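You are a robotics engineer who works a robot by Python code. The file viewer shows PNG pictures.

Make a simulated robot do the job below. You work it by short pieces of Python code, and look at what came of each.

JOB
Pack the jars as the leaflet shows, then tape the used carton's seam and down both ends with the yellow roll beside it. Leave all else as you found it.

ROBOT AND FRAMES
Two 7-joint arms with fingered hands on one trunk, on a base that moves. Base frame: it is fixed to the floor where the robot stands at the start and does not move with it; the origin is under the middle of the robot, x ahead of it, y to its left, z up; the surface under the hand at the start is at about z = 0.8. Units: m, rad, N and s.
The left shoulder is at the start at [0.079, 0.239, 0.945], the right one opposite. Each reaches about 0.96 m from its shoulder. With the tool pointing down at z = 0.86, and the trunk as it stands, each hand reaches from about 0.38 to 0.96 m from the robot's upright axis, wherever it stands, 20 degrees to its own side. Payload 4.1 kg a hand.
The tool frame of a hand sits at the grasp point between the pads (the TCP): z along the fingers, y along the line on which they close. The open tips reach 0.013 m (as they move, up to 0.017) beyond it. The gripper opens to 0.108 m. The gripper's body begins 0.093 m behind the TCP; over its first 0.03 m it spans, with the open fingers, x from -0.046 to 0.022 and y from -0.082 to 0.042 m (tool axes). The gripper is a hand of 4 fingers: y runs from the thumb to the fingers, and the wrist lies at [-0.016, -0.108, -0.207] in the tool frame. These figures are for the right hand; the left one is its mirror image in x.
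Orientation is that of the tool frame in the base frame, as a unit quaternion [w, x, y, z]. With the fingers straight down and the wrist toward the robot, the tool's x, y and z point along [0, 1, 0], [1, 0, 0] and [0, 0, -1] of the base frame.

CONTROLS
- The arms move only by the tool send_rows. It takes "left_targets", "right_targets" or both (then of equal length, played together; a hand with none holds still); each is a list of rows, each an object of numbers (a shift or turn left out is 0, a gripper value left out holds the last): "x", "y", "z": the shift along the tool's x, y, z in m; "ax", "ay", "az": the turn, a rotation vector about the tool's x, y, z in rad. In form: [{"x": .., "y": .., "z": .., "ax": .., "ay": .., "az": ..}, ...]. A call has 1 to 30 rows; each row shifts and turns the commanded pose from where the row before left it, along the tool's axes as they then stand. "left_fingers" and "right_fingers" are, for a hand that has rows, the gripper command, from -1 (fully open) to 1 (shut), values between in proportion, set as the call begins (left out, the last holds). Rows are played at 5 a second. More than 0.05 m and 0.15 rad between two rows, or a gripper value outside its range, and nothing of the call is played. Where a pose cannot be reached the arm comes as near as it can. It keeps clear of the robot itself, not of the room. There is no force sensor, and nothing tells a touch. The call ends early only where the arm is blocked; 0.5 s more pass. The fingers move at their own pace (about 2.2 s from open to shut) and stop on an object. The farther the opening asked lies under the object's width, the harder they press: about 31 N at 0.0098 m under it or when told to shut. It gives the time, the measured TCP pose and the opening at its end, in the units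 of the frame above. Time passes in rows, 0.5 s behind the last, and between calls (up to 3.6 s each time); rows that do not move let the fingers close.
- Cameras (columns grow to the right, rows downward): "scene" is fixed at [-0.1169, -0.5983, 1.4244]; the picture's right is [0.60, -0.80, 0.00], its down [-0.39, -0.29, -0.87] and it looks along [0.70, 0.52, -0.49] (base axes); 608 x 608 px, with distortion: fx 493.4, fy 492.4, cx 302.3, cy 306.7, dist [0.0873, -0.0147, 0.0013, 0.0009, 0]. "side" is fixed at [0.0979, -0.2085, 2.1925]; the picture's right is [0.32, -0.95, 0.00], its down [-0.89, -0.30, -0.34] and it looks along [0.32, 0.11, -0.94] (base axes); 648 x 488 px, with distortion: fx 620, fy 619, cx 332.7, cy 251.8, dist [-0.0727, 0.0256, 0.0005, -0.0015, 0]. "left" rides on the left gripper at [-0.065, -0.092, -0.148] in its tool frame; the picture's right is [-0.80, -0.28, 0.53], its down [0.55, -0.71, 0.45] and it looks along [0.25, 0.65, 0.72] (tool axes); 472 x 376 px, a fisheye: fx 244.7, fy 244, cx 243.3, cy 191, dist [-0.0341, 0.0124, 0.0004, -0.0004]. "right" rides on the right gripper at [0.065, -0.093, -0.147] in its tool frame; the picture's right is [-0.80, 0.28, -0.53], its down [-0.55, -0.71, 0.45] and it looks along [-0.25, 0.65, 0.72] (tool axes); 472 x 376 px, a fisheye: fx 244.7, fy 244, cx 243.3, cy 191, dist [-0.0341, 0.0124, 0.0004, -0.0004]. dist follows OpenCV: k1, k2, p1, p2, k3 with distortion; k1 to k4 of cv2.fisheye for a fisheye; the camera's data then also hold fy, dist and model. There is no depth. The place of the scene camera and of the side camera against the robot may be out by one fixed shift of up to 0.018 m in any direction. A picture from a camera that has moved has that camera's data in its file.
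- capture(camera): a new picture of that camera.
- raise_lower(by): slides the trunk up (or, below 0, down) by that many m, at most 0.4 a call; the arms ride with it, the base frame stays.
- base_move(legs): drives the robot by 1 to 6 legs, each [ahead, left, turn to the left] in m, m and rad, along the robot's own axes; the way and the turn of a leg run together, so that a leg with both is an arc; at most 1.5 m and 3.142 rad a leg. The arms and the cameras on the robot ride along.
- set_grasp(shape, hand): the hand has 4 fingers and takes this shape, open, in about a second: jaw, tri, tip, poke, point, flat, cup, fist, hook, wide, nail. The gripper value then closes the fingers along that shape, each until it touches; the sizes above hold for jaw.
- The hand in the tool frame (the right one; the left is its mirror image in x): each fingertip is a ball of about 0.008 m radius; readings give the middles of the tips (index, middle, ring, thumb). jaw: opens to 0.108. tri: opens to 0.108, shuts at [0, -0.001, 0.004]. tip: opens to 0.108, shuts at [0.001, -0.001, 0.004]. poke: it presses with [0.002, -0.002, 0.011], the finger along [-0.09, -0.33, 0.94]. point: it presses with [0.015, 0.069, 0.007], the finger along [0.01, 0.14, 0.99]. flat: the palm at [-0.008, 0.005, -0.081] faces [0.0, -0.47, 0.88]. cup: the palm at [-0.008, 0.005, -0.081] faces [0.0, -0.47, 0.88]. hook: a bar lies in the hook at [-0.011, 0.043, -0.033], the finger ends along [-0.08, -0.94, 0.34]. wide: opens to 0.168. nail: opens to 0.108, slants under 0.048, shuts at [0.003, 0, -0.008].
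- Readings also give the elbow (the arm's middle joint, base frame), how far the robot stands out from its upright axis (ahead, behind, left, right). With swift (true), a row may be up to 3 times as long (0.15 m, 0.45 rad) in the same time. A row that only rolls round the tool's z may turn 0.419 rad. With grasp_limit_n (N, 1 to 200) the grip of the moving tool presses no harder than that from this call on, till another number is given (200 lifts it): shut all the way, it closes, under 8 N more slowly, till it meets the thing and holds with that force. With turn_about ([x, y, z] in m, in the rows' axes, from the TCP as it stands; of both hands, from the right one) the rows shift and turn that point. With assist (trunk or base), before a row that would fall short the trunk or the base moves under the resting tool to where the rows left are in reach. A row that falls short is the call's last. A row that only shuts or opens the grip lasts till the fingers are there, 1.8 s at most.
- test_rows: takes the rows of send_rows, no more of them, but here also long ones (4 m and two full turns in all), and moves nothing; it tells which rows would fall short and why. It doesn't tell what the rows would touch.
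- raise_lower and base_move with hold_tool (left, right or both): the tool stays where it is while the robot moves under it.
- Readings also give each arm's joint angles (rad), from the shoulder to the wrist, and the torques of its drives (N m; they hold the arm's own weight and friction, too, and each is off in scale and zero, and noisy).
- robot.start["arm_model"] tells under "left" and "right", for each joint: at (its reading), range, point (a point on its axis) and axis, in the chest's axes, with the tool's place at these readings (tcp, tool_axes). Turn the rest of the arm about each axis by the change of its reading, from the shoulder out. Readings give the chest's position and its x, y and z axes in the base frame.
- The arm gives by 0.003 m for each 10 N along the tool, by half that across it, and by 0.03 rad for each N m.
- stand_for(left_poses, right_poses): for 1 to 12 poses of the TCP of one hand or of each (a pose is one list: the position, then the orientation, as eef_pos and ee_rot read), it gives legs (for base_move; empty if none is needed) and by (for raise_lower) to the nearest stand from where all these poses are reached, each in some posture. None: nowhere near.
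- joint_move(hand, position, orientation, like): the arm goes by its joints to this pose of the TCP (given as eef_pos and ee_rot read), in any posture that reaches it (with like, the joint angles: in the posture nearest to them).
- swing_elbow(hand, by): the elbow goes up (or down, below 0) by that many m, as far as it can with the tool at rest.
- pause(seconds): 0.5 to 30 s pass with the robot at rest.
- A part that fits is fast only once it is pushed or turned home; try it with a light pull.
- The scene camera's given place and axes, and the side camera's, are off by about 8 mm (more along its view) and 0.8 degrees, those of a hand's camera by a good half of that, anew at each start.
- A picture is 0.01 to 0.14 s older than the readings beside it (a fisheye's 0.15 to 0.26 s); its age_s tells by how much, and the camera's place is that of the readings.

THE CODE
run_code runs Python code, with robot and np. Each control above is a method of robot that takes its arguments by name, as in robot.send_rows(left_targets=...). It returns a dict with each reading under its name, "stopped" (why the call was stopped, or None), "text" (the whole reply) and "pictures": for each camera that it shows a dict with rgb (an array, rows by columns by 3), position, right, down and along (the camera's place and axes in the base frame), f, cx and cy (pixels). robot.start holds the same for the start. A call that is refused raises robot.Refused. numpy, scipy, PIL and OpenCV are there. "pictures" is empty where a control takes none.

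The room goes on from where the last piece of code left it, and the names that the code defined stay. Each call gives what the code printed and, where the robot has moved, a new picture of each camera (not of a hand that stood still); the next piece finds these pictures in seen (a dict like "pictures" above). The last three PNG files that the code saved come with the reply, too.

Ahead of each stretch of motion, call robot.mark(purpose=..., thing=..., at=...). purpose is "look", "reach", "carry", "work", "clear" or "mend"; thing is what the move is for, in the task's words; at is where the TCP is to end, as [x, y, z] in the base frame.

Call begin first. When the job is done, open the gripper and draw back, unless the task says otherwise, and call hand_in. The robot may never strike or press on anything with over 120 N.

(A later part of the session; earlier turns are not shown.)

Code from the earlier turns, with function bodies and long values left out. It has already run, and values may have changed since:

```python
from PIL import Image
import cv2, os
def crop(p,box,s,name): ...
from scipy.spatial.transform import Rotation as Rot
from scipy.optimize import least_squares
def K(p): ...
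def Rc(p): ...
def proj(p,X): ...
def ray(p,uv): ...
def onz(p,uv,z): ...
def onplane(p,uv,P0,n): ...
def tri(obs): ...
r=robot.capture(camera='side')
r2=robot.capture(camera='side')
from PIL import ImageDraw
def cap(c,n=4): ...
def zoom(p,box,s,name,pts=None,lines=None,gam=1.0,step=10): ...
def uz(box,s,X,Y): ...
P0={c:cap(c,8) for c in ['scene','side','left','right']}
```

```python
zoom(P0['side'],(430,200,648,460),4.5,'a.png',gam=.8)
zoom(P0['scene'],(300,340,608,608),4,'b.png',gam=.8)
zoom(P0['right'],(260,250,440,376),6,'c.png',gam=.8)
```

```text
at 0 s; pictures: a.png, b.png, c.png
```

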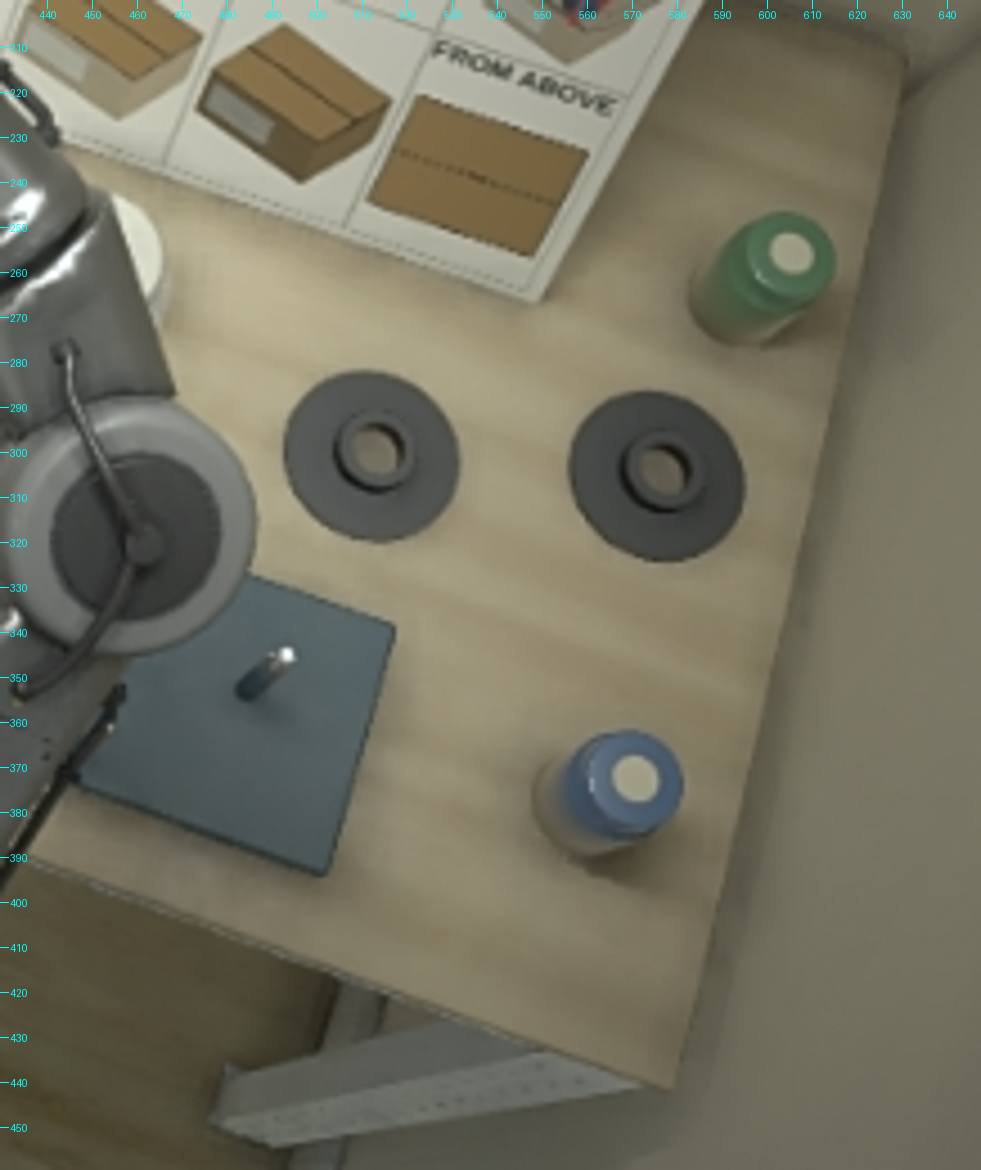

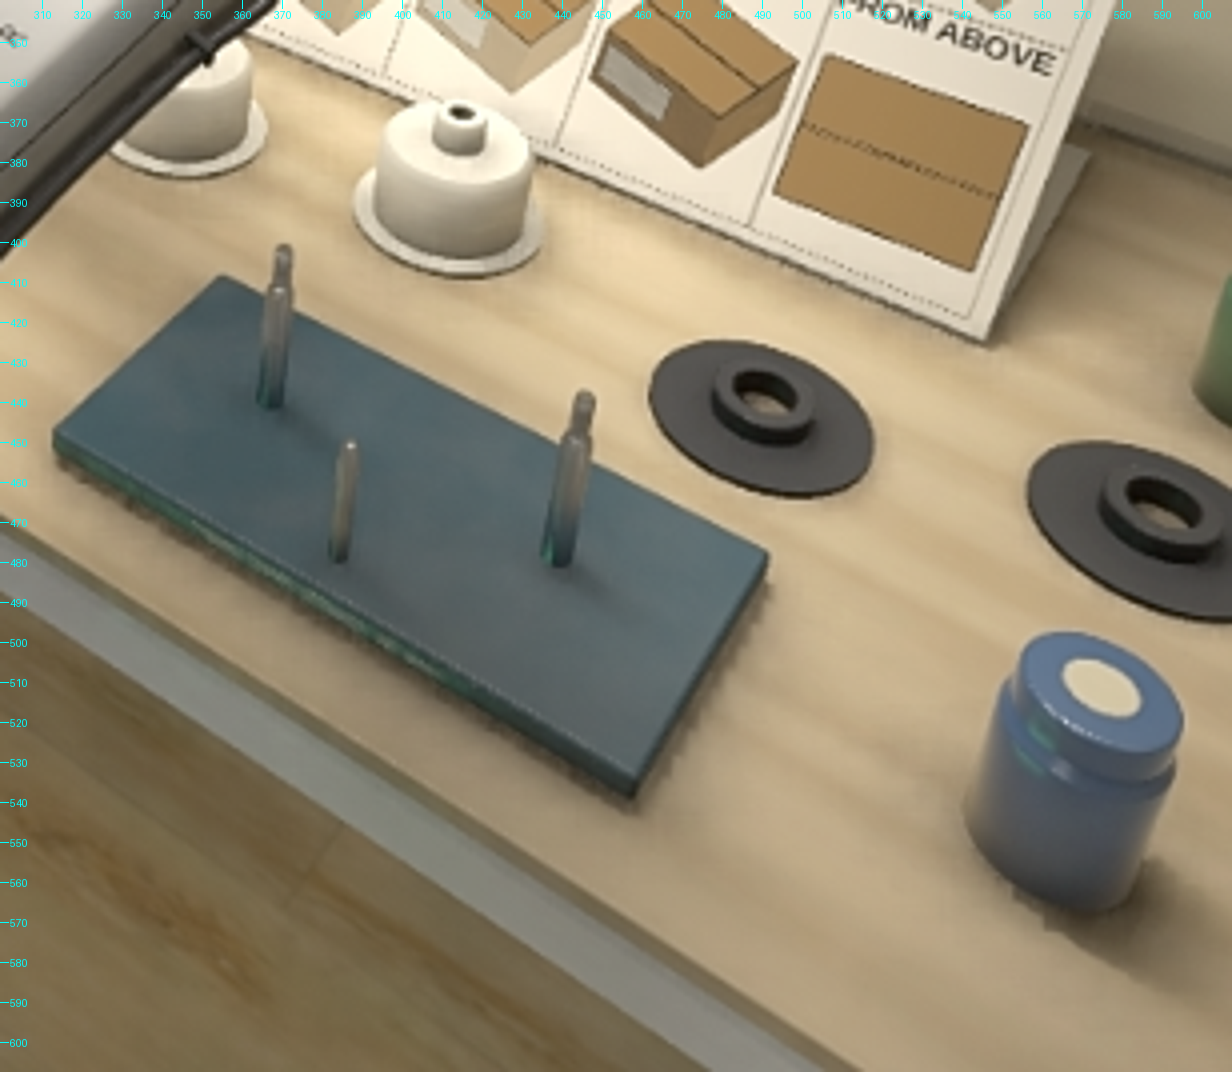

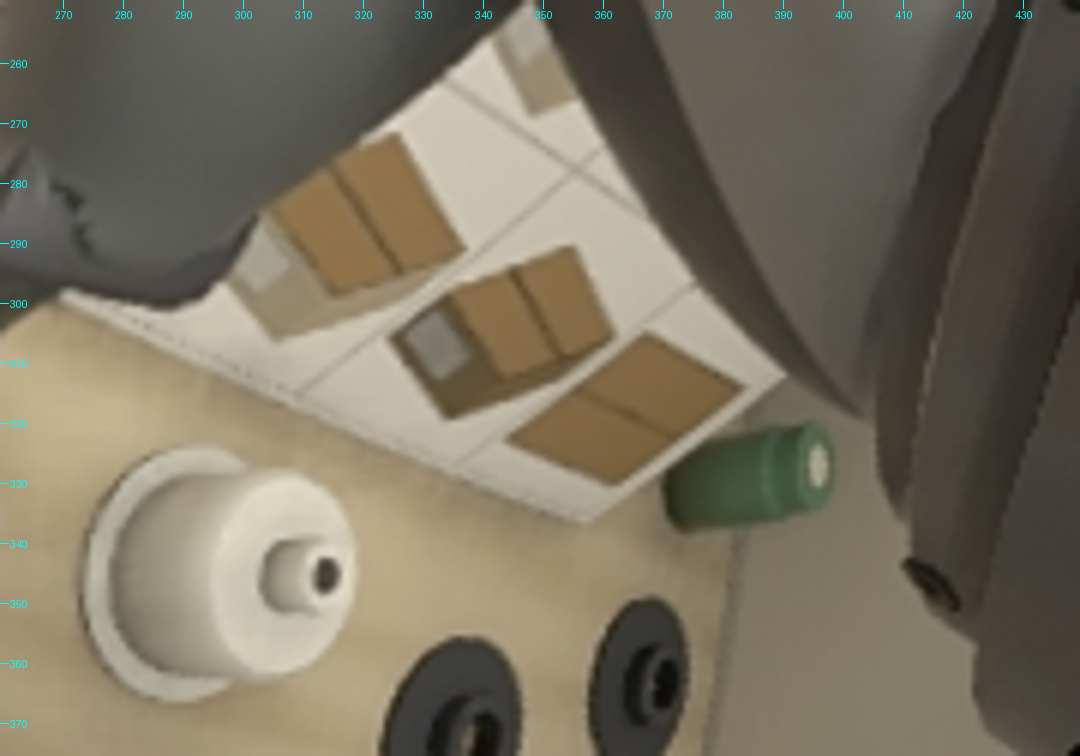

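```python
def RQ(q): return Rot.from_quat([q[1],q[2],q[3],q[0]]).as_matrix()
def tips(st,h): return np.array(st[h+'_eef_pos'])+np.array(st[h+'_fingertips'])@RQ(st[h+'_ee_rot']).T
st=robot.start
T=np.vstack([tips(st,'left'),tips(st,'right')])
zoom(P0['scene'],(70,160,350,300),5,'a.png',pts=T,gam=.8)
zoom(P0['side'],(70,20,380,240),4.5,'b.png',pts=T,gam=.8)
zoom(P0['right'],(0,0,320,260),4,'c.png',pts=T[4:],gam=.8)
```

```text
at 0 s; pictures: a.png, b.png, c.png
```

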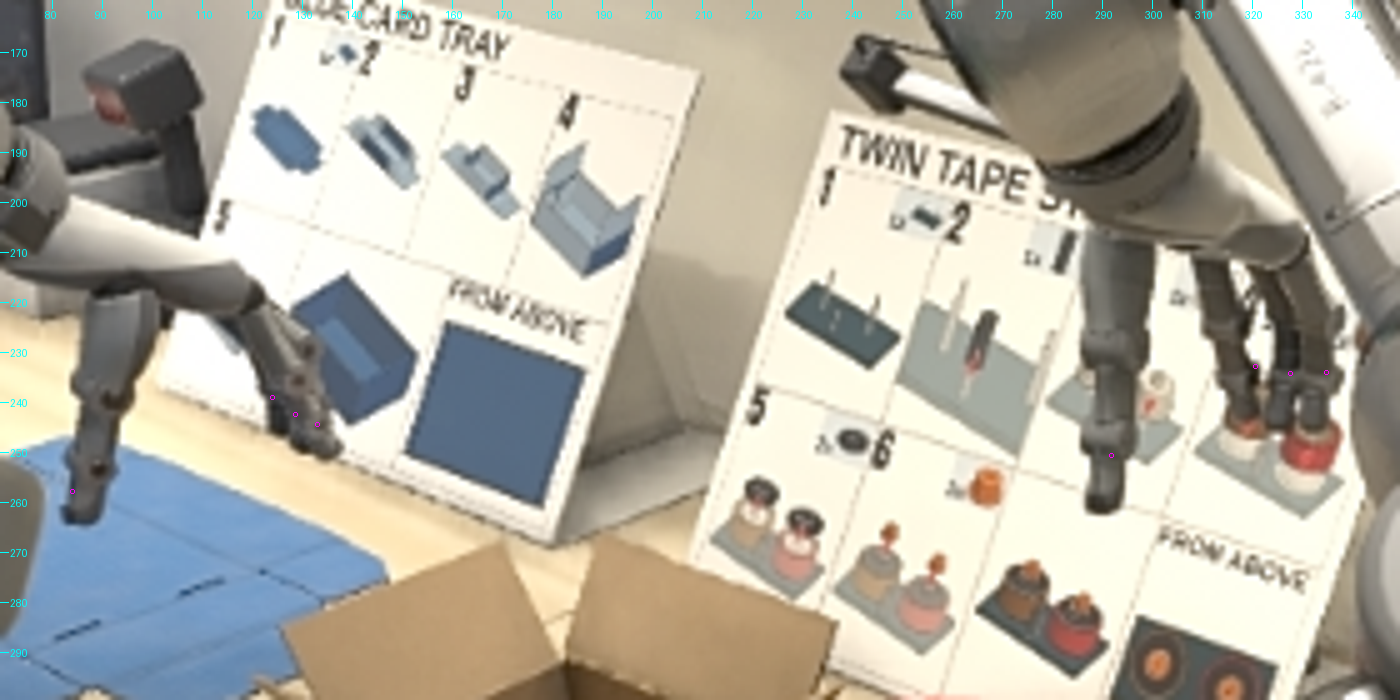

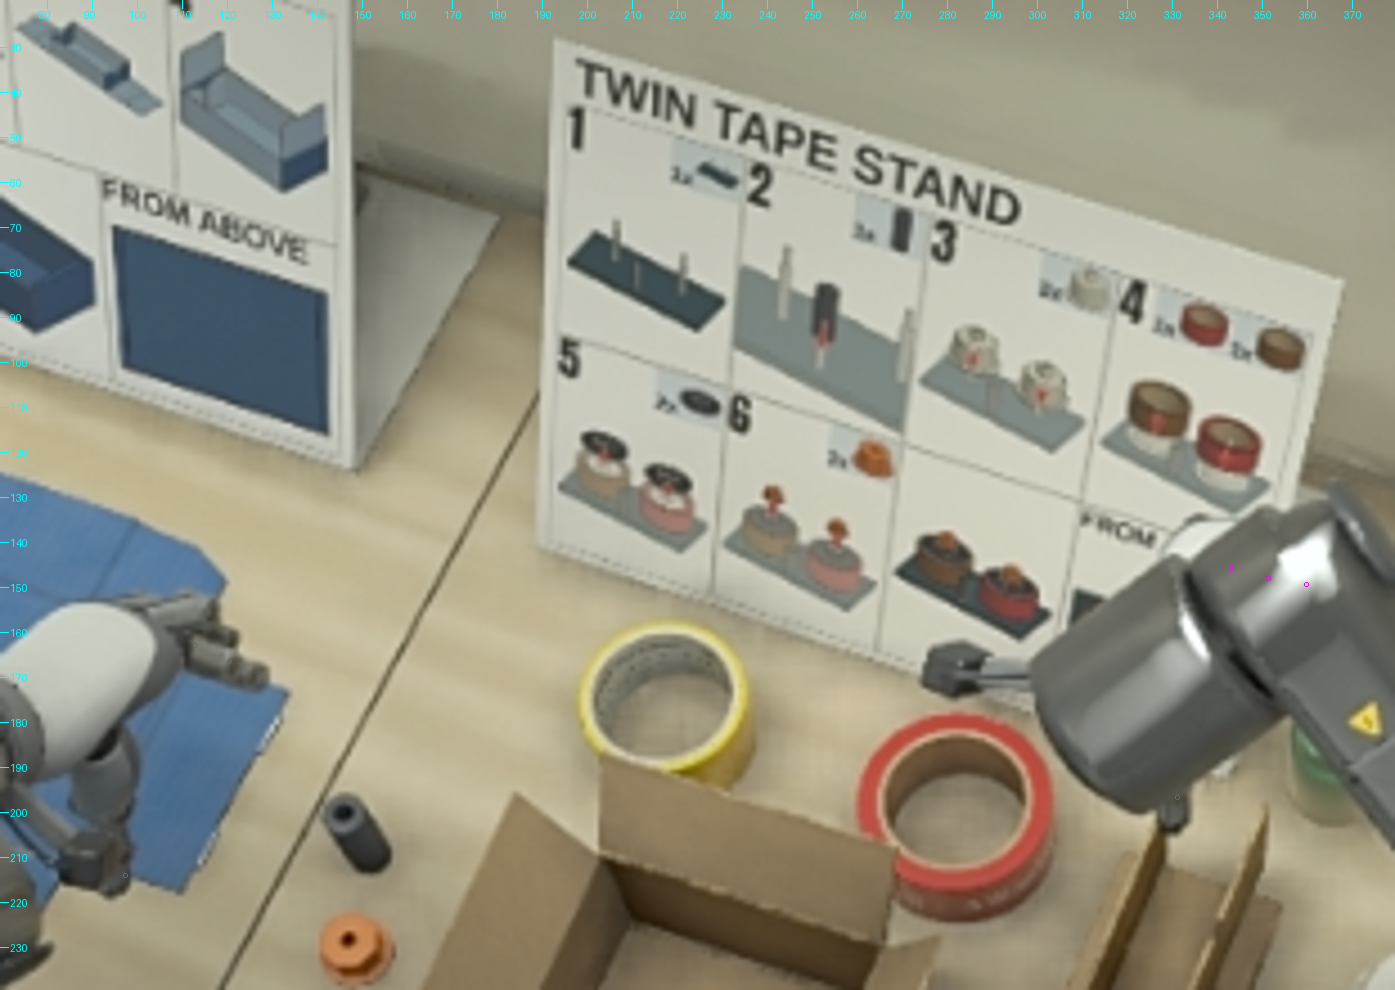

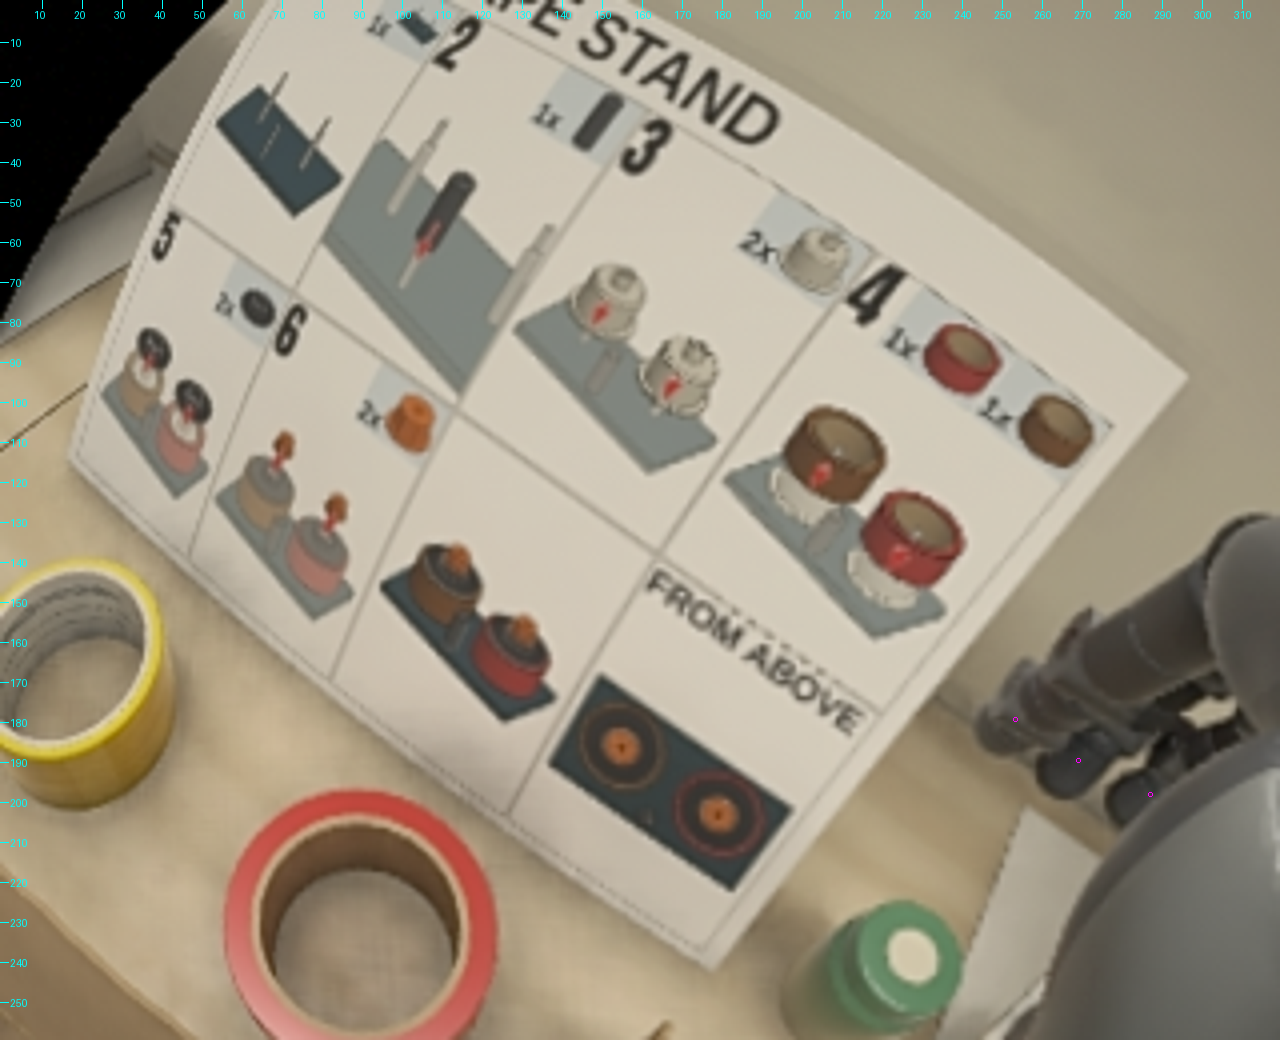

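```python
zoom(P0['left'],(150,0,472,345),3.6,'a.png',pts=T[:4],gam=.8)
zoom(P0['left'],(305,75,385,155),12,'b.png',gam=.8)
zoom(P0['right'],(0,130,60,210),12,'c.png',gam=.8)
```

```text
at 0 s; pictures: a.png, b.png, c.png
```

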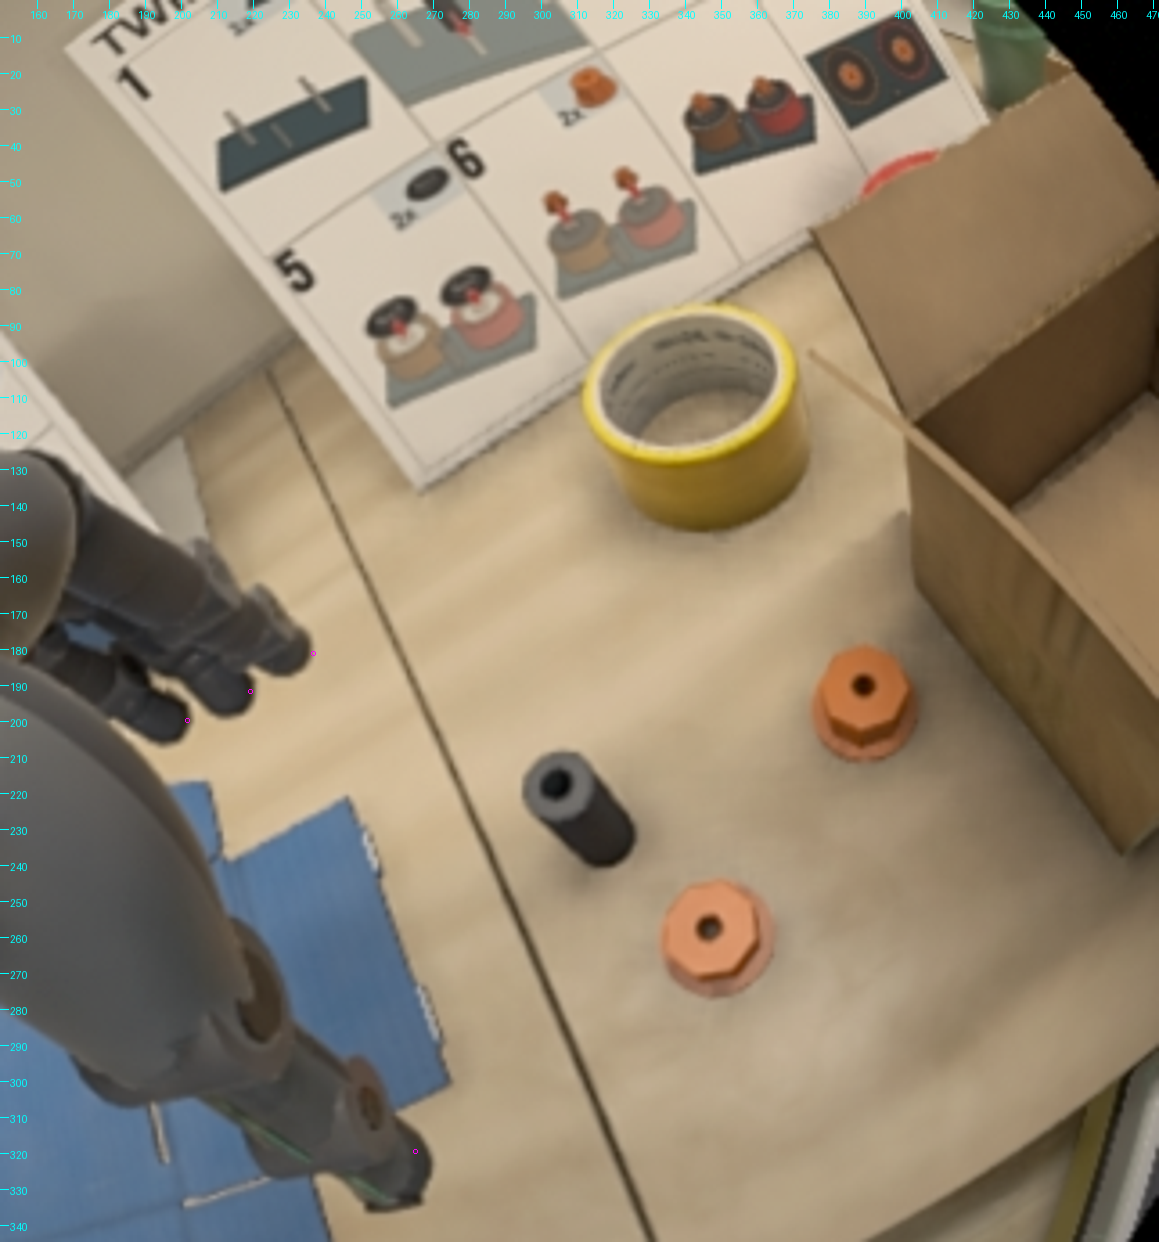

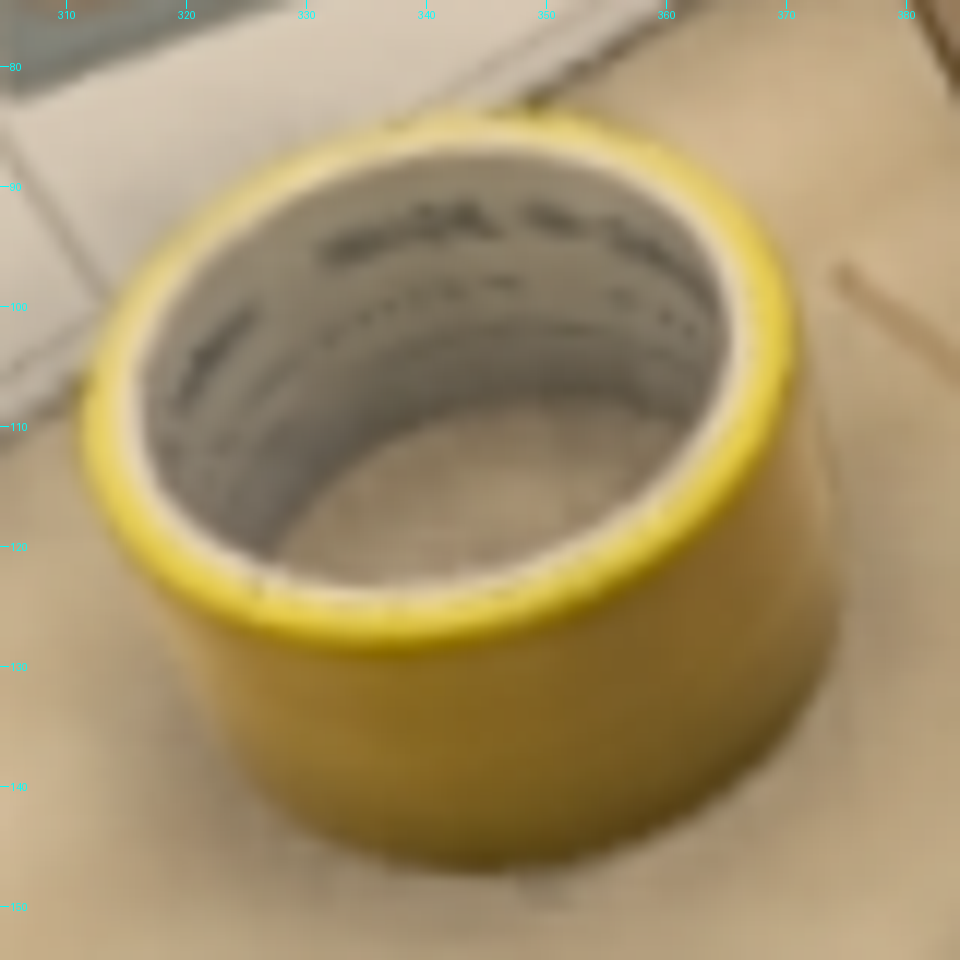

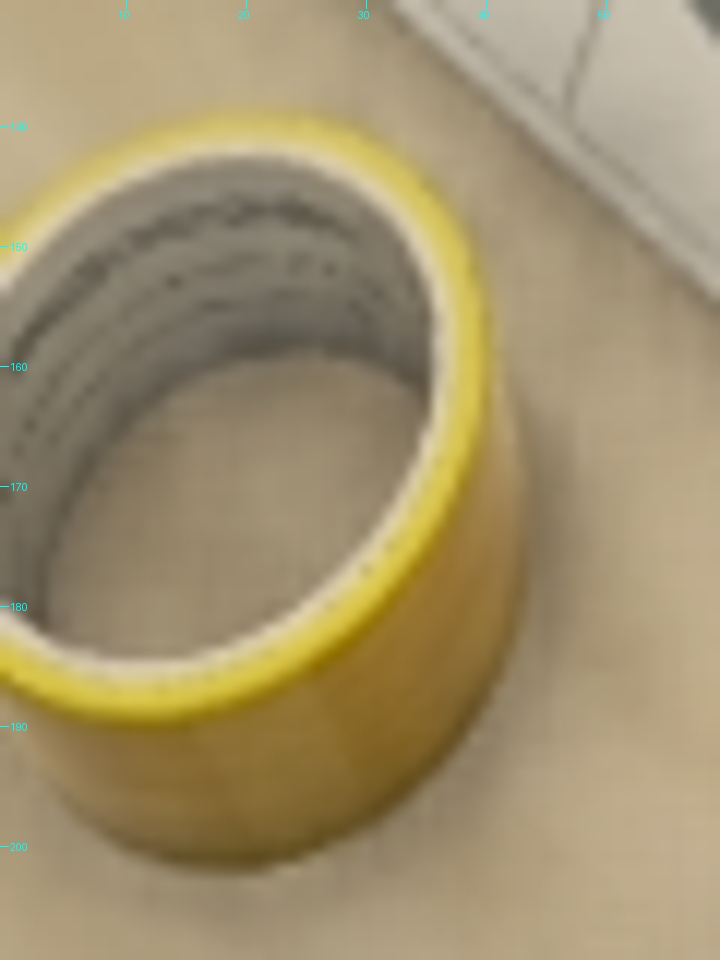

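```python
for c in P0: P0[c]['cam']=c
OBS=[]; KNOWN={}
def add(p,box,s,d,w=1.0):
    for n,(X,Y) in d.items(): OBS.append((p,uz(box,s,X,Y),n,w))
add(P0['side'],(150,150),7,dict(FfL=(375,268),FfR=(838,408),LfF=(243,323),LfN=(84,658),NfL=(128,797),NfR=(600,968),RfF=(905,547),RfN=(765,892),tFL=(372,420),tNR=(678,902),ibFL=(425,520),b1=(822,968),tNL=(222,750),tFR=(815,562)))
add(P0['scene'],(115,255),8,dict(FfL=(603,92),FfR=(982,236),LfF=(442,104),LfN=(90,245),NfL=(48,326),NfR=(432,503),RfF=(985,342),RfN=(650,502),tFL=(543,296),tNR=(567,636),bNL=(226,720),ibFL=(570,537),b1=(706,735),nut=(115,448)))
add(P0['left'],(300,10),5,dict(FfL=(376,268),LfF=(375,438),tFL=(515,540),bNL=(810,1138)))
add(P0['side'],(280,120),7,dict(LtF=(499,550),LbN=(345,1020),SbN=(220,932),rFL=(282,624),rNL=(178,878),hub1=(757,846)))
add(P0['scene'],(230,230),5.5,dict(StF=(387,428),StN=(194,533),LtN=(266,593),hub2=(1019,759),cL=(393,346),cR=(471,375),rNL=(182,635)))
add(P0['right'],(40,180),4.5,dict(StF=(571,340),StN=(391,696),SbN=(370,678),LtF=(733,385),LtN=(538,824),LbN=(487,782),rFL=(465,373),rNL=(331,620),hub1=(935,702),hub2=(1235,746),cL=(519,31),cR=(628,106),FfR=(60,378),RfF=(134,616),RfN=(22,850)))
add(P0['side'],(430,200),4.5,dict(g2=(791,253),b2=(635,778),pBR=(540,302),aTL=(421,94),aTR=(590,152),aBR=(533,257),aBL=(368,201),plFR=(395,626),plNR=(326,872),d1=(375,453),d2=(664,468)))
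add(P0['scene'],(300,340),4,dict(b2=(1102,687),pBR=(986,343),aTL=(826,54),aTR=(1029,125),aBR=(972,271),aBL=(773,192),plFR=(769,553),plNR=(635,781),d1=(764,390),d2=(1163,502)))
add(P0['right'],(260,250),6,dict(aTL=(648,331),aTR=(747,387),aBR=(617,485),aBL=(505,438),pBR=(586,523),g2=(819,466)))
add(P0['scene'],(70,160),5,dict(twTL=(832,110),s1b=(812,281),s1l=(786,315),s1f=(869,369),s1r=(901,338),blTL=(447,321),blTR=(585,372),blBR=(544,507),blBL=(404,453),blB=(553,545),s7l=(976,606),s7f=(1076,678),s7r=(1108,645)))
add(P0['side'],(70,20),4.5,dict(twTL=(555,38),twTR=(1343,282),twBL=(537,546),s1b=(595,230),s1l=(567,262),s1f=(697,333),s1r=(726,301),blTL=(113,225),blTR=(328,294),blBR=(329,436),blBL=(121,366),blB=(356,470),s7l=(894,571),s7f=(1020,640),s7r=(1051,614),spacer=(344,810),nut=(348,939),sh1=(290,692),sh2=(182,893)))
add(P0['right'],(0,0),4,dict(twTR=(1189,376),twBL=(69,459),s1b=(261,86),s1l=(217,123),s1f=(295,216),s1r=(343,178),s7l=(380,586),s7f=(505,722),s7r=(556,698)))
add(P0['left'],(150,0),3.6,dict(twTL=(65,46),twBL=(421,492),s1b=(217,142),s1l=(221,192),s1f=(370,125),s1r=(367,75),s7l=(696,174),s7f=(817,140),s7r=(813,95),cL=(850,74),cR=(903,49),spacer=(556,785),nut=(709,928),sh1=(349,797),sh2=(451,1083)))
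for i,n in enumerate(['Li','Lm','Lr','Lt','Ri','Rm','Rr','Rt']): KNOWN[n]=T[i]
add(P0['scene'],(70,160),5,dict(Rt=(1103,497),Lt=(82,508),Li=(325,443),Ri=(1243,402),Rm=(1280,415),Rr=(1315,412)),.5)
add(P0['side'],(70,20),4.5,dict(Li=(255,676),Rt=(1173,817)),.5)
add(P0['right'],(0,0),4,dict(Ri=(1003,728),Rm=(1066,769),Rr=(1135,797)),.25)
add(P0['left'],(150,0),3.6,dict(Li=(285,649),Lm=(227,689),Lr=(160,715)),.25)
CAMS=['scene','side','left','right']; CORR={c:np.zeros(6) for c in CAMS}
def fix(p,corr=None):
    if p.get('fixed'): return p
    c=(corr or CORR)[p['cam']]; R=Rc(p); q=dict(p)
    R2=Rot.from_rotvec(c[3:]).as_matrix()@R
    q['position']=p['position']+R.T@c[:3]; q['right'],q['down'],q['along']=R2; q['fixed']=True
    return q
PT={}
def BA(show=1.0):
    global PT
    names=sorted({o[2] for o in OBS if o[2] not in KNOWN and sum(q[2]==o[2] for q in OBS)>1})
    X0=[tri([(fix(o[0]),o[1]) for o in OBS if o[2]==n])[0] for n in names]
    pics={}
    for o in OBS:
        if o[2] in KNOWN or o[2] in names: pics.setdefault(id(o[0]),[]).append(o)
    def res(x,full=False):
        corr={c:x[6*i:6*i+6] for i,c in enumerate(CAMS)}
        pts=dict(KNOWN); pts.update({n:x[24+3*i:27+3*i] for i,n in enumerate(names)})
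        out=[];info=[]
        for os_ in pics.values():
            q=fix(os_[0][0],corr)
            e=proj(q,[pts[o[2]] for o in os_])-np.array([o[1] for o in os_])
            out.append((e*np.array([o[3] for o in os_])[:,None]/0.4).ravel())
            if full: info+=[(o[0]['cam'],o[2],ee) for o,ee in zip(os_,e)]
        for c in CAMS:
            sp,sr=(0.012,0.010) if c in('scene','side') else (0.003,0.006)
            out.append(corr[c]/np.array([sp]*3+[sr]*3))
        return (corr,pts,info) if full else np.concatenate(out)
    s=least_squares(res,np.concatenate([CORR[c] for c in CAMS]+X0),loss='soft_l1',f_scale=1.5,x_scale=0.01)
    corr,PT,info=res(s.x,True); CORR.update(corr)
    print('rms',np.sqrt(np.mean([e@e/2 for _,_,e in info])))
    for c,n,e in info:
        if np.linalg.norm(e)>show: print('  ',c,n,e.round(1))
    for c in CAMS: print(c,CORR[c])
BA()
for n,v in PT.items(): print(n,v)
```

```text
rms 1.1558098661758989
   side RfF [0.6 0.9]
   side RfN [ 0.2 -8.8]
   side Li [-0.1  1.3]
   side Rt [-0.4 -1. ]
   scene RfN [7.8 9.4]
   scene Rt [-0.1 -1.2]
   scene Ri [0.7 1. ]
   left Lm [-1.  -0.7]
   right RfN [-12.8   0.4]
   right Rr [0.5 1. ]
scene [ 0.0069  0.003  -0.0172 -0.0159  0.0005  0.0193]
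side [ 0.0028 -0.0047  0.0063 -0.002  -0.0006  0.0068]
left [ 0.005   0.0007  0.0084  0.003  -0.0046 -0.0039]
right [ 0.0039 -0.0022 -0.0026  0.0032  0.0049  0.0024]
Li [0.5624 0.439  0.9498]
Lm [0.5639 0.4588 0.9501]
Lr [0.5647 0.4771 0.9543]
Lt [0.4402 0.4555 0.9511]
Ri [ 0.7293 -0.0158  1.0348]
Rm [ 0.7297 -0.0339  1.0355]
Rr [ 0.7298 -0.0524  1.04  ]
Rt [ 0.6071 -0.0309  1.0377]
FfL [0.5844 0.2589 0.9465]
FfR [0.5847 0.1025 0.9459]
LbN [ 0.5457 -0.0483  0.8108]
LfF [0.5514 0.2918 0.9431]
LfN [0.4316 0.293  0.9413]
LtF [ 0.6949 -0.051   0.8822]
LtN [ 0.5454 -0.0487  0.8826]
NfL [0.3954 0.2611 0.9407]
NfR [0.3924 0.103  0.944 ]
RfF [0.5495 0.0653 0.9386]
RfN [0.4612 0.0827 0.8986]
SbN [0.5609 0.0011 0.8135]
StF [ 0.6818 -0.0007  0.8799]
StN [0.5617 0.0015 0.8829]
aBL [ 0.7321 -0.4404  0.8308]
aBR [ 0.7302 -0.5303  0.8313]
aTL [ 0.7685 -0.4417  0.8938]
aTR [ 0.7667 -0.5312  0.8938]
b1 [0.4306 0.0543 0.8767]
b2 [ 0.4676 -0.6242  0.8776]
bNL [0.4274 0.2594 0.8005]
blB [0.7592 0.5199 0.805 ]
blBL [0.7699 0.6715 0.8227]
blBR [0.7661 0.5342 0.8239]
blTL [0.8143 0.6693 0.9001]
blTR [0.8114 0.5347 0.8989]
cL [0.7716 0.0638 0.8641]
cR [0.7704 0.0179 0.8642]
d1 [ 0.6042 -0.4803  0.8199]
d2 [ 0.6463 -0.6247  0.8173]
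g2 [ 0.7539 -0.6443  0.8805]
hub1 [ 0.6291 -0.1628  0.8674]
hub2 [ 0.6489 -0.3116  0.8663]
ibFL [0.5533 0.257  0.8056]
nut [0.4886 0.3924 0.818 ]
pBR [ 0.7174 -0.5452  0.8064]
plFR [ 0.5209 -0.5114  0.8142]
plNR [ 0.3907 -0.5086  0.8117]
rFL [0.6713 0.0186 0.8206]
rNL [0.5725 0.0204 0.8217]
s1b [0.848  0.3719 0.9816]
s1f [0.8257 0.3097 0.9496]
s1l [0.8368 0.3864 0.9617]
s1r [0.8368 0.2946 0.9694]
s7f [0.7616 0.1102 0.8448]
s7l [0.7712 0.1866 0.8583]
s7r [0.7722 0.096  0.8644]
sh1 [0.6168 0.4935 0.8056]
sh2 [0.4901 0.5009 0.7949]
spacer [0.5441 0.4101 0.8535]
tFL [0.5534 0.258  0.8899]
tNR [0.432  0.1041 0.8867]
twBL [0.7475 0.4007 0.8054]
twTL [0.895  0.3964 1.0668]
twTR [ 0.8861 -0.0202  1.0665]
at 0 s; pictures: none, as the robot has not moved
```

```python
OBS[:]=[o for o in OBS if not(o[2]=='RfN' and o[0]['cam']=='right')]
BA()
for n in ['FfL','FfR','LfF','LfN','NfL','NfR','RfF','RfN','tFL','tNR','bNL','ibFL','LtF','LtN','LbN','StF','StN','SbN','rFL','rNL','b1','b2','g2']: print(n,PT[n])
F={c:fix(P0[c]) for c in P0}
def circ(c,r,z,n=25): 
    a=np.linspace(0,2*np.pi,n); return np.stack([c[0]+r*np.cos(a),c[1]+r*np.sin(a),np.full(n,z)],1)
print('g1',onz(F['right'],uz((40,180),4.5,847,266),0.878))
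print('tNL',onz(F['side'],uz((150,150),7,222,750),0.888),'tFR',onz(F['side'],uz((150,150),7,815,562),0.888))
for X,Y in [(226,720),(597,917),(926,712)]: print('bottom',onz(F['scene'],uz((115,255),8,X,Y),0.802))
for X,Y in [(523,765),(810,1138)]: print('bottom',onz(F['left'],uz((300,10),5,X,Y),0.802))
print('nut2',onz(F['left'],uz((300,10),5,450,902),0.82))
# roll
def fitcirc(P):
    P=np.array(P); s=least_squares(lambda x:np.hypot(P[:,0]-x[0],P[:,1]-x[1])-x[2],[*P[:,:2].mean(0),.04]); return s.x, np.abs(s.fun).max()
for z in (0.848,0.852,0.856):
    print(z,fitcirc([onz(F['left'],uz((305,75),12,*q),z) for q in [(80,420),(150,270),(480,108),(700,170),(797,330),(700,530),(400,655),(200,610)]]),
     fitcirc([onz(F['right'],uz((0,130),12,*q),z) for q in [(0,235),(250,112),(430,180),(490,340),(400,590),(140,722),(0,680)]]),
     fitcirc([onz(F['side'],uz((150,150),7,*q),z) for q in [(338,185),(380,95),(480,56),(570,90),(607,170),(560,262),(360,245)]]))
print('inner',fitcirc([onz(F['left'],uz((305,75),12,*q),0.852) for q in [(142,410),(200,280),(480,152),(660,200),(732,340),(640,505),(380,590),(220,545)]]))
print('bottom',fitcirc([onz(F['left'],uz((305,75),12,*q),0.802) for q in [(260,790),(480,872),(650,835),(780,740),(840,600)]]))
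print('table edge',[onz(F['side'],q,0.802) for q in [(150,283),(218,310),(438,391),(579,441),(631,213)]])
```

```text
rms 0.2839361868489592
   side FfL [ 0.3 -1. ]
   side Li [-0.   1.3]
   side Rt [-0.4 -1. ]
   scene Ri [0.5 1.2]
   left Lm [-1.  -0.7]
   right Rr [1.  0.7]
scene [ 0.0068 -0.0013 -0.0189 -0.0122  0.0003  0.0179]
side [ 0.0011 -0.0039  0.005  -0.0025 -0.0021  0.0072]
left [ 0.0047  0.0003  0.0084  0.0052 -0.0058 -0.0031]
right [ 0.0027 -0.0012 -0.0021 -0.      0.0013  0.002 ]
FfL [0.5845 0.259  0.9466]
FfR [0.5848 0.1021 0.9463]
LfF [0.5514 0.2919 0.9433]
LfN [0.4311 0.2923 0.9427]
NfL [0.3948 0.2604 0.9422]
NfR [0.3918 0.1025 0.9457]
RfF [0.55   0.0652 0.939 ]
RfN [0.4304 0.0663 0.942 ]
tFL [0.5534 0.258  0.8902]
tNR [0.4315 0.1036 0.888 ]
bNL [0.4272 0.2593 0.8013]
ibFL [0.5531 0.2567 0.806 ]
LtF [ 0.6956 -0.0512  0.8813]
LtN [ 0.5461 -0.0483  0.8827]
LbN [ 0.5465 -0.0486  0.8087]
StF [ 0.6822 -0.0008  0.8799]
StN [0.5623 0.0016 0.8831]
SbN [0.5618 0.0009 0.8114]
rFL [0.6723 0.0184 0.8189]
rNL [0.5731 0.0204 0.8214]
b1 [0.4301 0.0538 0.878 ]
b2 [ 0.4674 -0.625   0.8788]
g2 [ 0.7546 -0.6455  0.8804]
g1 [ 0.7555 -0.0725  0.878 ]
tNL [0.4316 0.2591 0.888 ] tFR [0.5547 0.1039 0.888 ]
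bottom [0.4266 0.2583 0.802 ]
bottom [0.427  0.1013 0.802 ]
bottom [0.5539 0.104  0.802 ]
bottom [0.5533 0.2579 0.802 ]
bottom [0.4271 0.2597 0.802 ]
nut2 [0.527  0.3051 0.82  ]
0.848 (array([0.6637, 0.2803, 0.0463]), np.float64(0.001287151879038738)) (array([0.6649, 0.2787, 0.0459]), np.float64(0.00039268845405028563)) (array([0.6642, 0.2782, 0.0463]), np.float64(0.0004943282943405125))
0.852 (array([0.6597, 0.282 , 0.0455]), np.float64(0.0012661618547456163)) (array([0.6638, 0.2759, 0.0454]), np.float64(0.00038808077580491235)) (array([0.6625, 0.2768, 0.0462]), np.float64(0.0004928538973848623))
0.856 (array([0.6556, 0.2837, 0.0448]), np.float64(0.001245171830603936)) (array([0.6628, 0.2731, 0.0449]), np.float64(0.0003834730975423514)) (array([0.6609, 0.2753, 0.046 ]), np.float64(0.0004913795003257046))
inner (array([0.6599, 0.2816, 0.0373]), np.float64(0.0002933913808831068))
bottom (array([0.6648, 0.2801, 0.0447]), np.float64(8.928268678614487e-05))
table edge [array([0.3686, 0.3327, 0.802 ]), array([0.3616, 0.1561, 0.802 ]), array([ 0.3513, -0.3749,  0.802 ]), array([ 0.3471, -0.699 ,  0.802 ]), array([ 0.928 , -0.7134,  0.802 ])]
at 0 s; pictures: none, as the robot has not moved
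```

```python
def stretch(p,box):
    a=p['rgb'].astype(float); c=a[box[1]:box[3],box[0]:box[2]]
    lo,hi=np.percentile(c,1),np.percentile(c,99.5)
    q=dict(p); q['rgb']=np.clip((a-lo)/(hi-lo)*255,0,255).astype(np.uint8); return q
b=(185,145,250,205); zoom(stretch(F['side'],b),b,15,'a.png')
b=(420,235,600,350); zoom(stretch(F['scene'],b),b,7.5,'b.png')
b=(445,120,600,225); zoom(stretch(F['side'],b),b,8,'c.png')
```

```text
at 0 s; pictures: a.png, b.png, c.png
```

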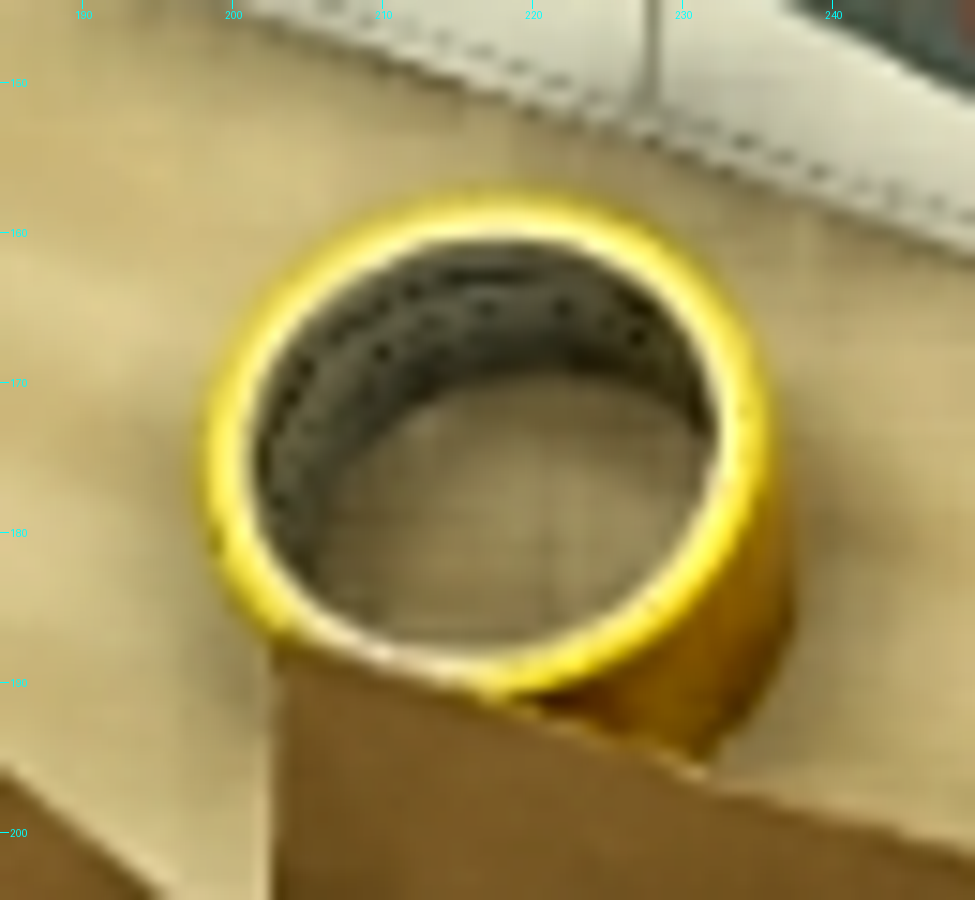

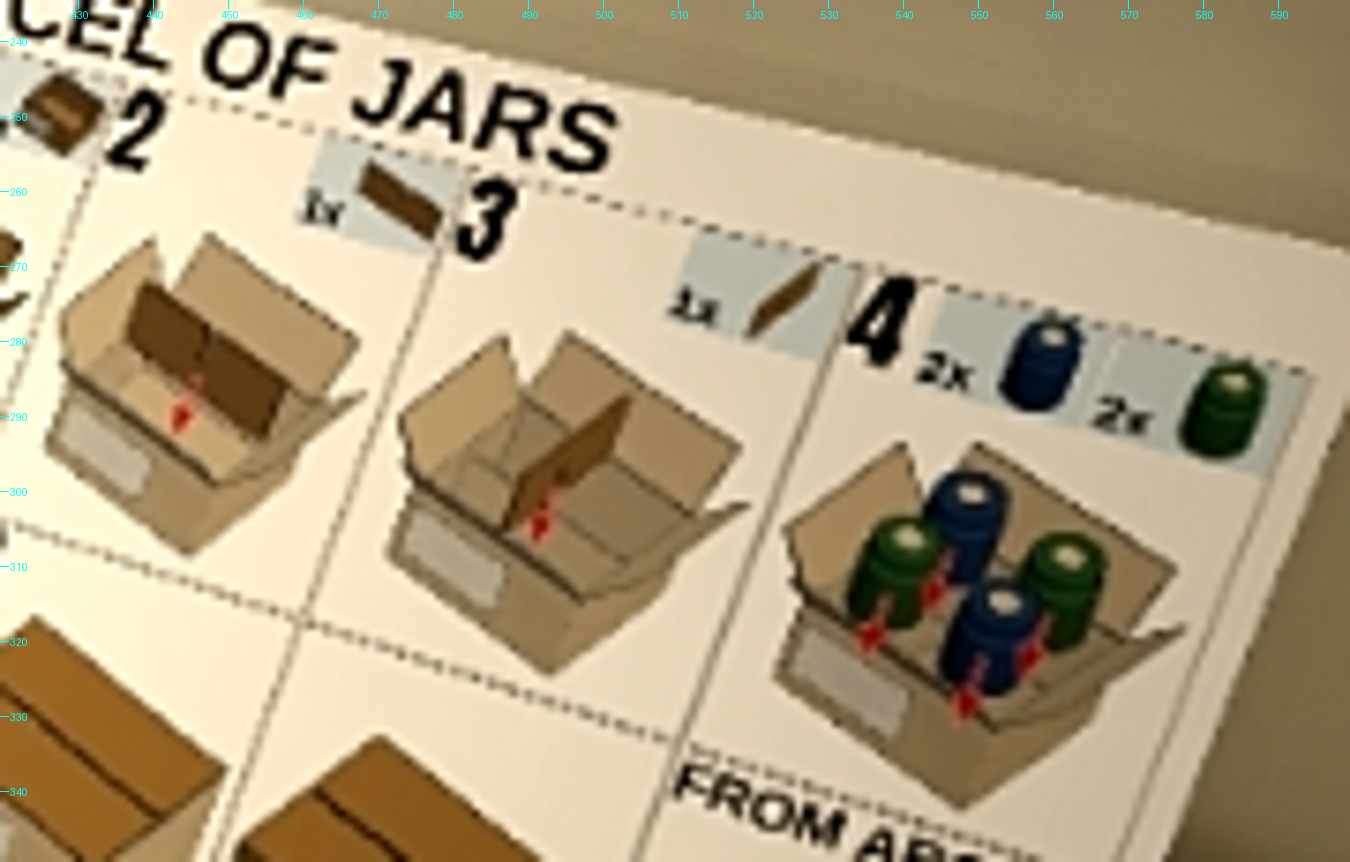

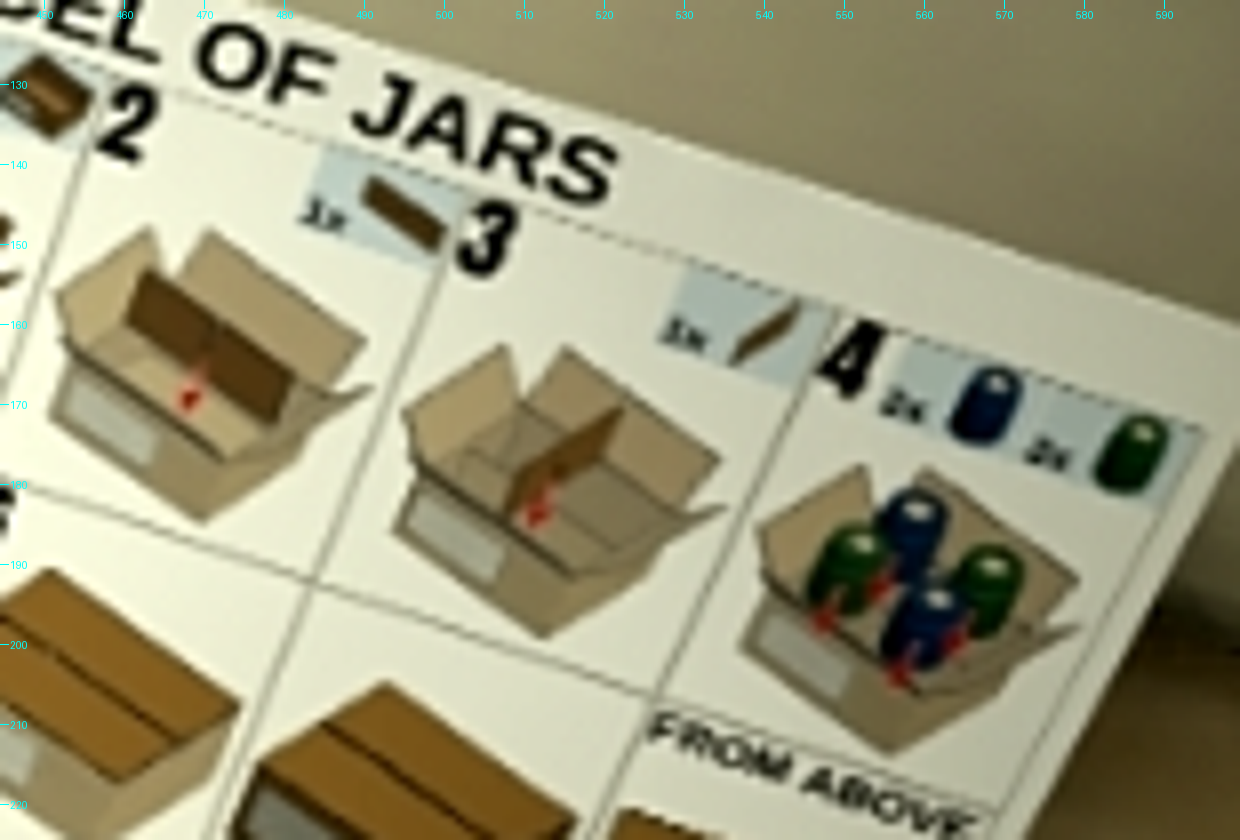

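```python
R0=np.array([[0,1,0],[1,0,0],[0,0,-1.]]).T
def Rz(d): return Rot.from_euler('z',d,degrees=True).as_matrix()
def Rx(d): return Rot.from_euler('x',d,degrees=True).as_matrix()
def Ry(d): return Rot.from_euler('y',d,degrees=True).as_matrix()
def YAW(d): return Rz(d)@R0
def Q(R):
    q=Rot.from_matrix(R).as_quat(); return [float(q[3]),float(q[0]),float(q[1]),float(q[2])]
ST=robot.start
CMD={h:(np.array(ST[h+'_eef_pos']),RQ(ST[h+'_ee_rot'])) for h in('left','right')}
def rel(a,b):
    d=a[1].T@(np.array(b[0])-a[0]); w=Rot.from_matrix(a[1].T@b[1]).as_rotvec()
    return dict(x=float(d[0]),y=float(d[1]),z=float(d[2]),ax=float(w[0]),ay=float(w[1]),az=float(w[2]))
def torows(a,poses):
    out=[]
    for b in poses: b=(np.array(b[0],float),b[1]); out.append(rel(a,b)); a=b
    return out
def test(h,poses):
    r=robot.test_rows(**{h+'_targets':torows(CMD[h],poses)}); return r
r=test('right',[([.621,-.05,.92],YAW(90)),([.621,-.05,.868],YAW(90)),([.621,-.05,1.04],YAW(90)),([.4915,.18,1.04],YAW(0)),([.4915,.18,.865],YAW(0)),([.4915,.18,1.0],YAW(0)),([.622,0,.95],YAW(90)),([.622,0,.868],YAW(90)),([.622,0,1.04],YAW(90)),([.4915,.18,1.04],YAW(90)),([.4915,.18,.865],YAW(90))])
print(r)
```

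```text
{'stopped': None, 'text': 'right hand would fall short: row 1, 2, 3, 4, 7, 8, 9, 10, 11 (row 1: joint 7 at its end (1 is at the shoulder); short by 0.063 m and 0.768 rad; another posture of the arm reaches the last pose; with assist the robot looks for a place from which the rows are in reach)\nright fingertips at the last pose, as now bent (base frame): [[0.481, 0.239, 0.861], [0.5, 0.24, 0.861], [0.518, 0.24, 0.865], [0.497, 0.117, 0.863]]', 'right hand would fall short': 'row 1, 2, 3, 4, 7, 8, 9, 10, 11 (row 1: joint 7 at its end (1 is at the shoulder); short by 0.063 m and 0.768 rad; another posture of the arm reaches the last pose; with assist the robot looks for a place from which the rows are in reach)', 'right fingertips at the last pose, as now bent (base frame)': [[0.481, 0.239, 0.861], [0.5, 0.24, 0.861], [0.518, 0.24, 0.865], [0.497, 0.117, 0.863]], 'pictures': {}}
at 0 s; pictures: scene, side
```

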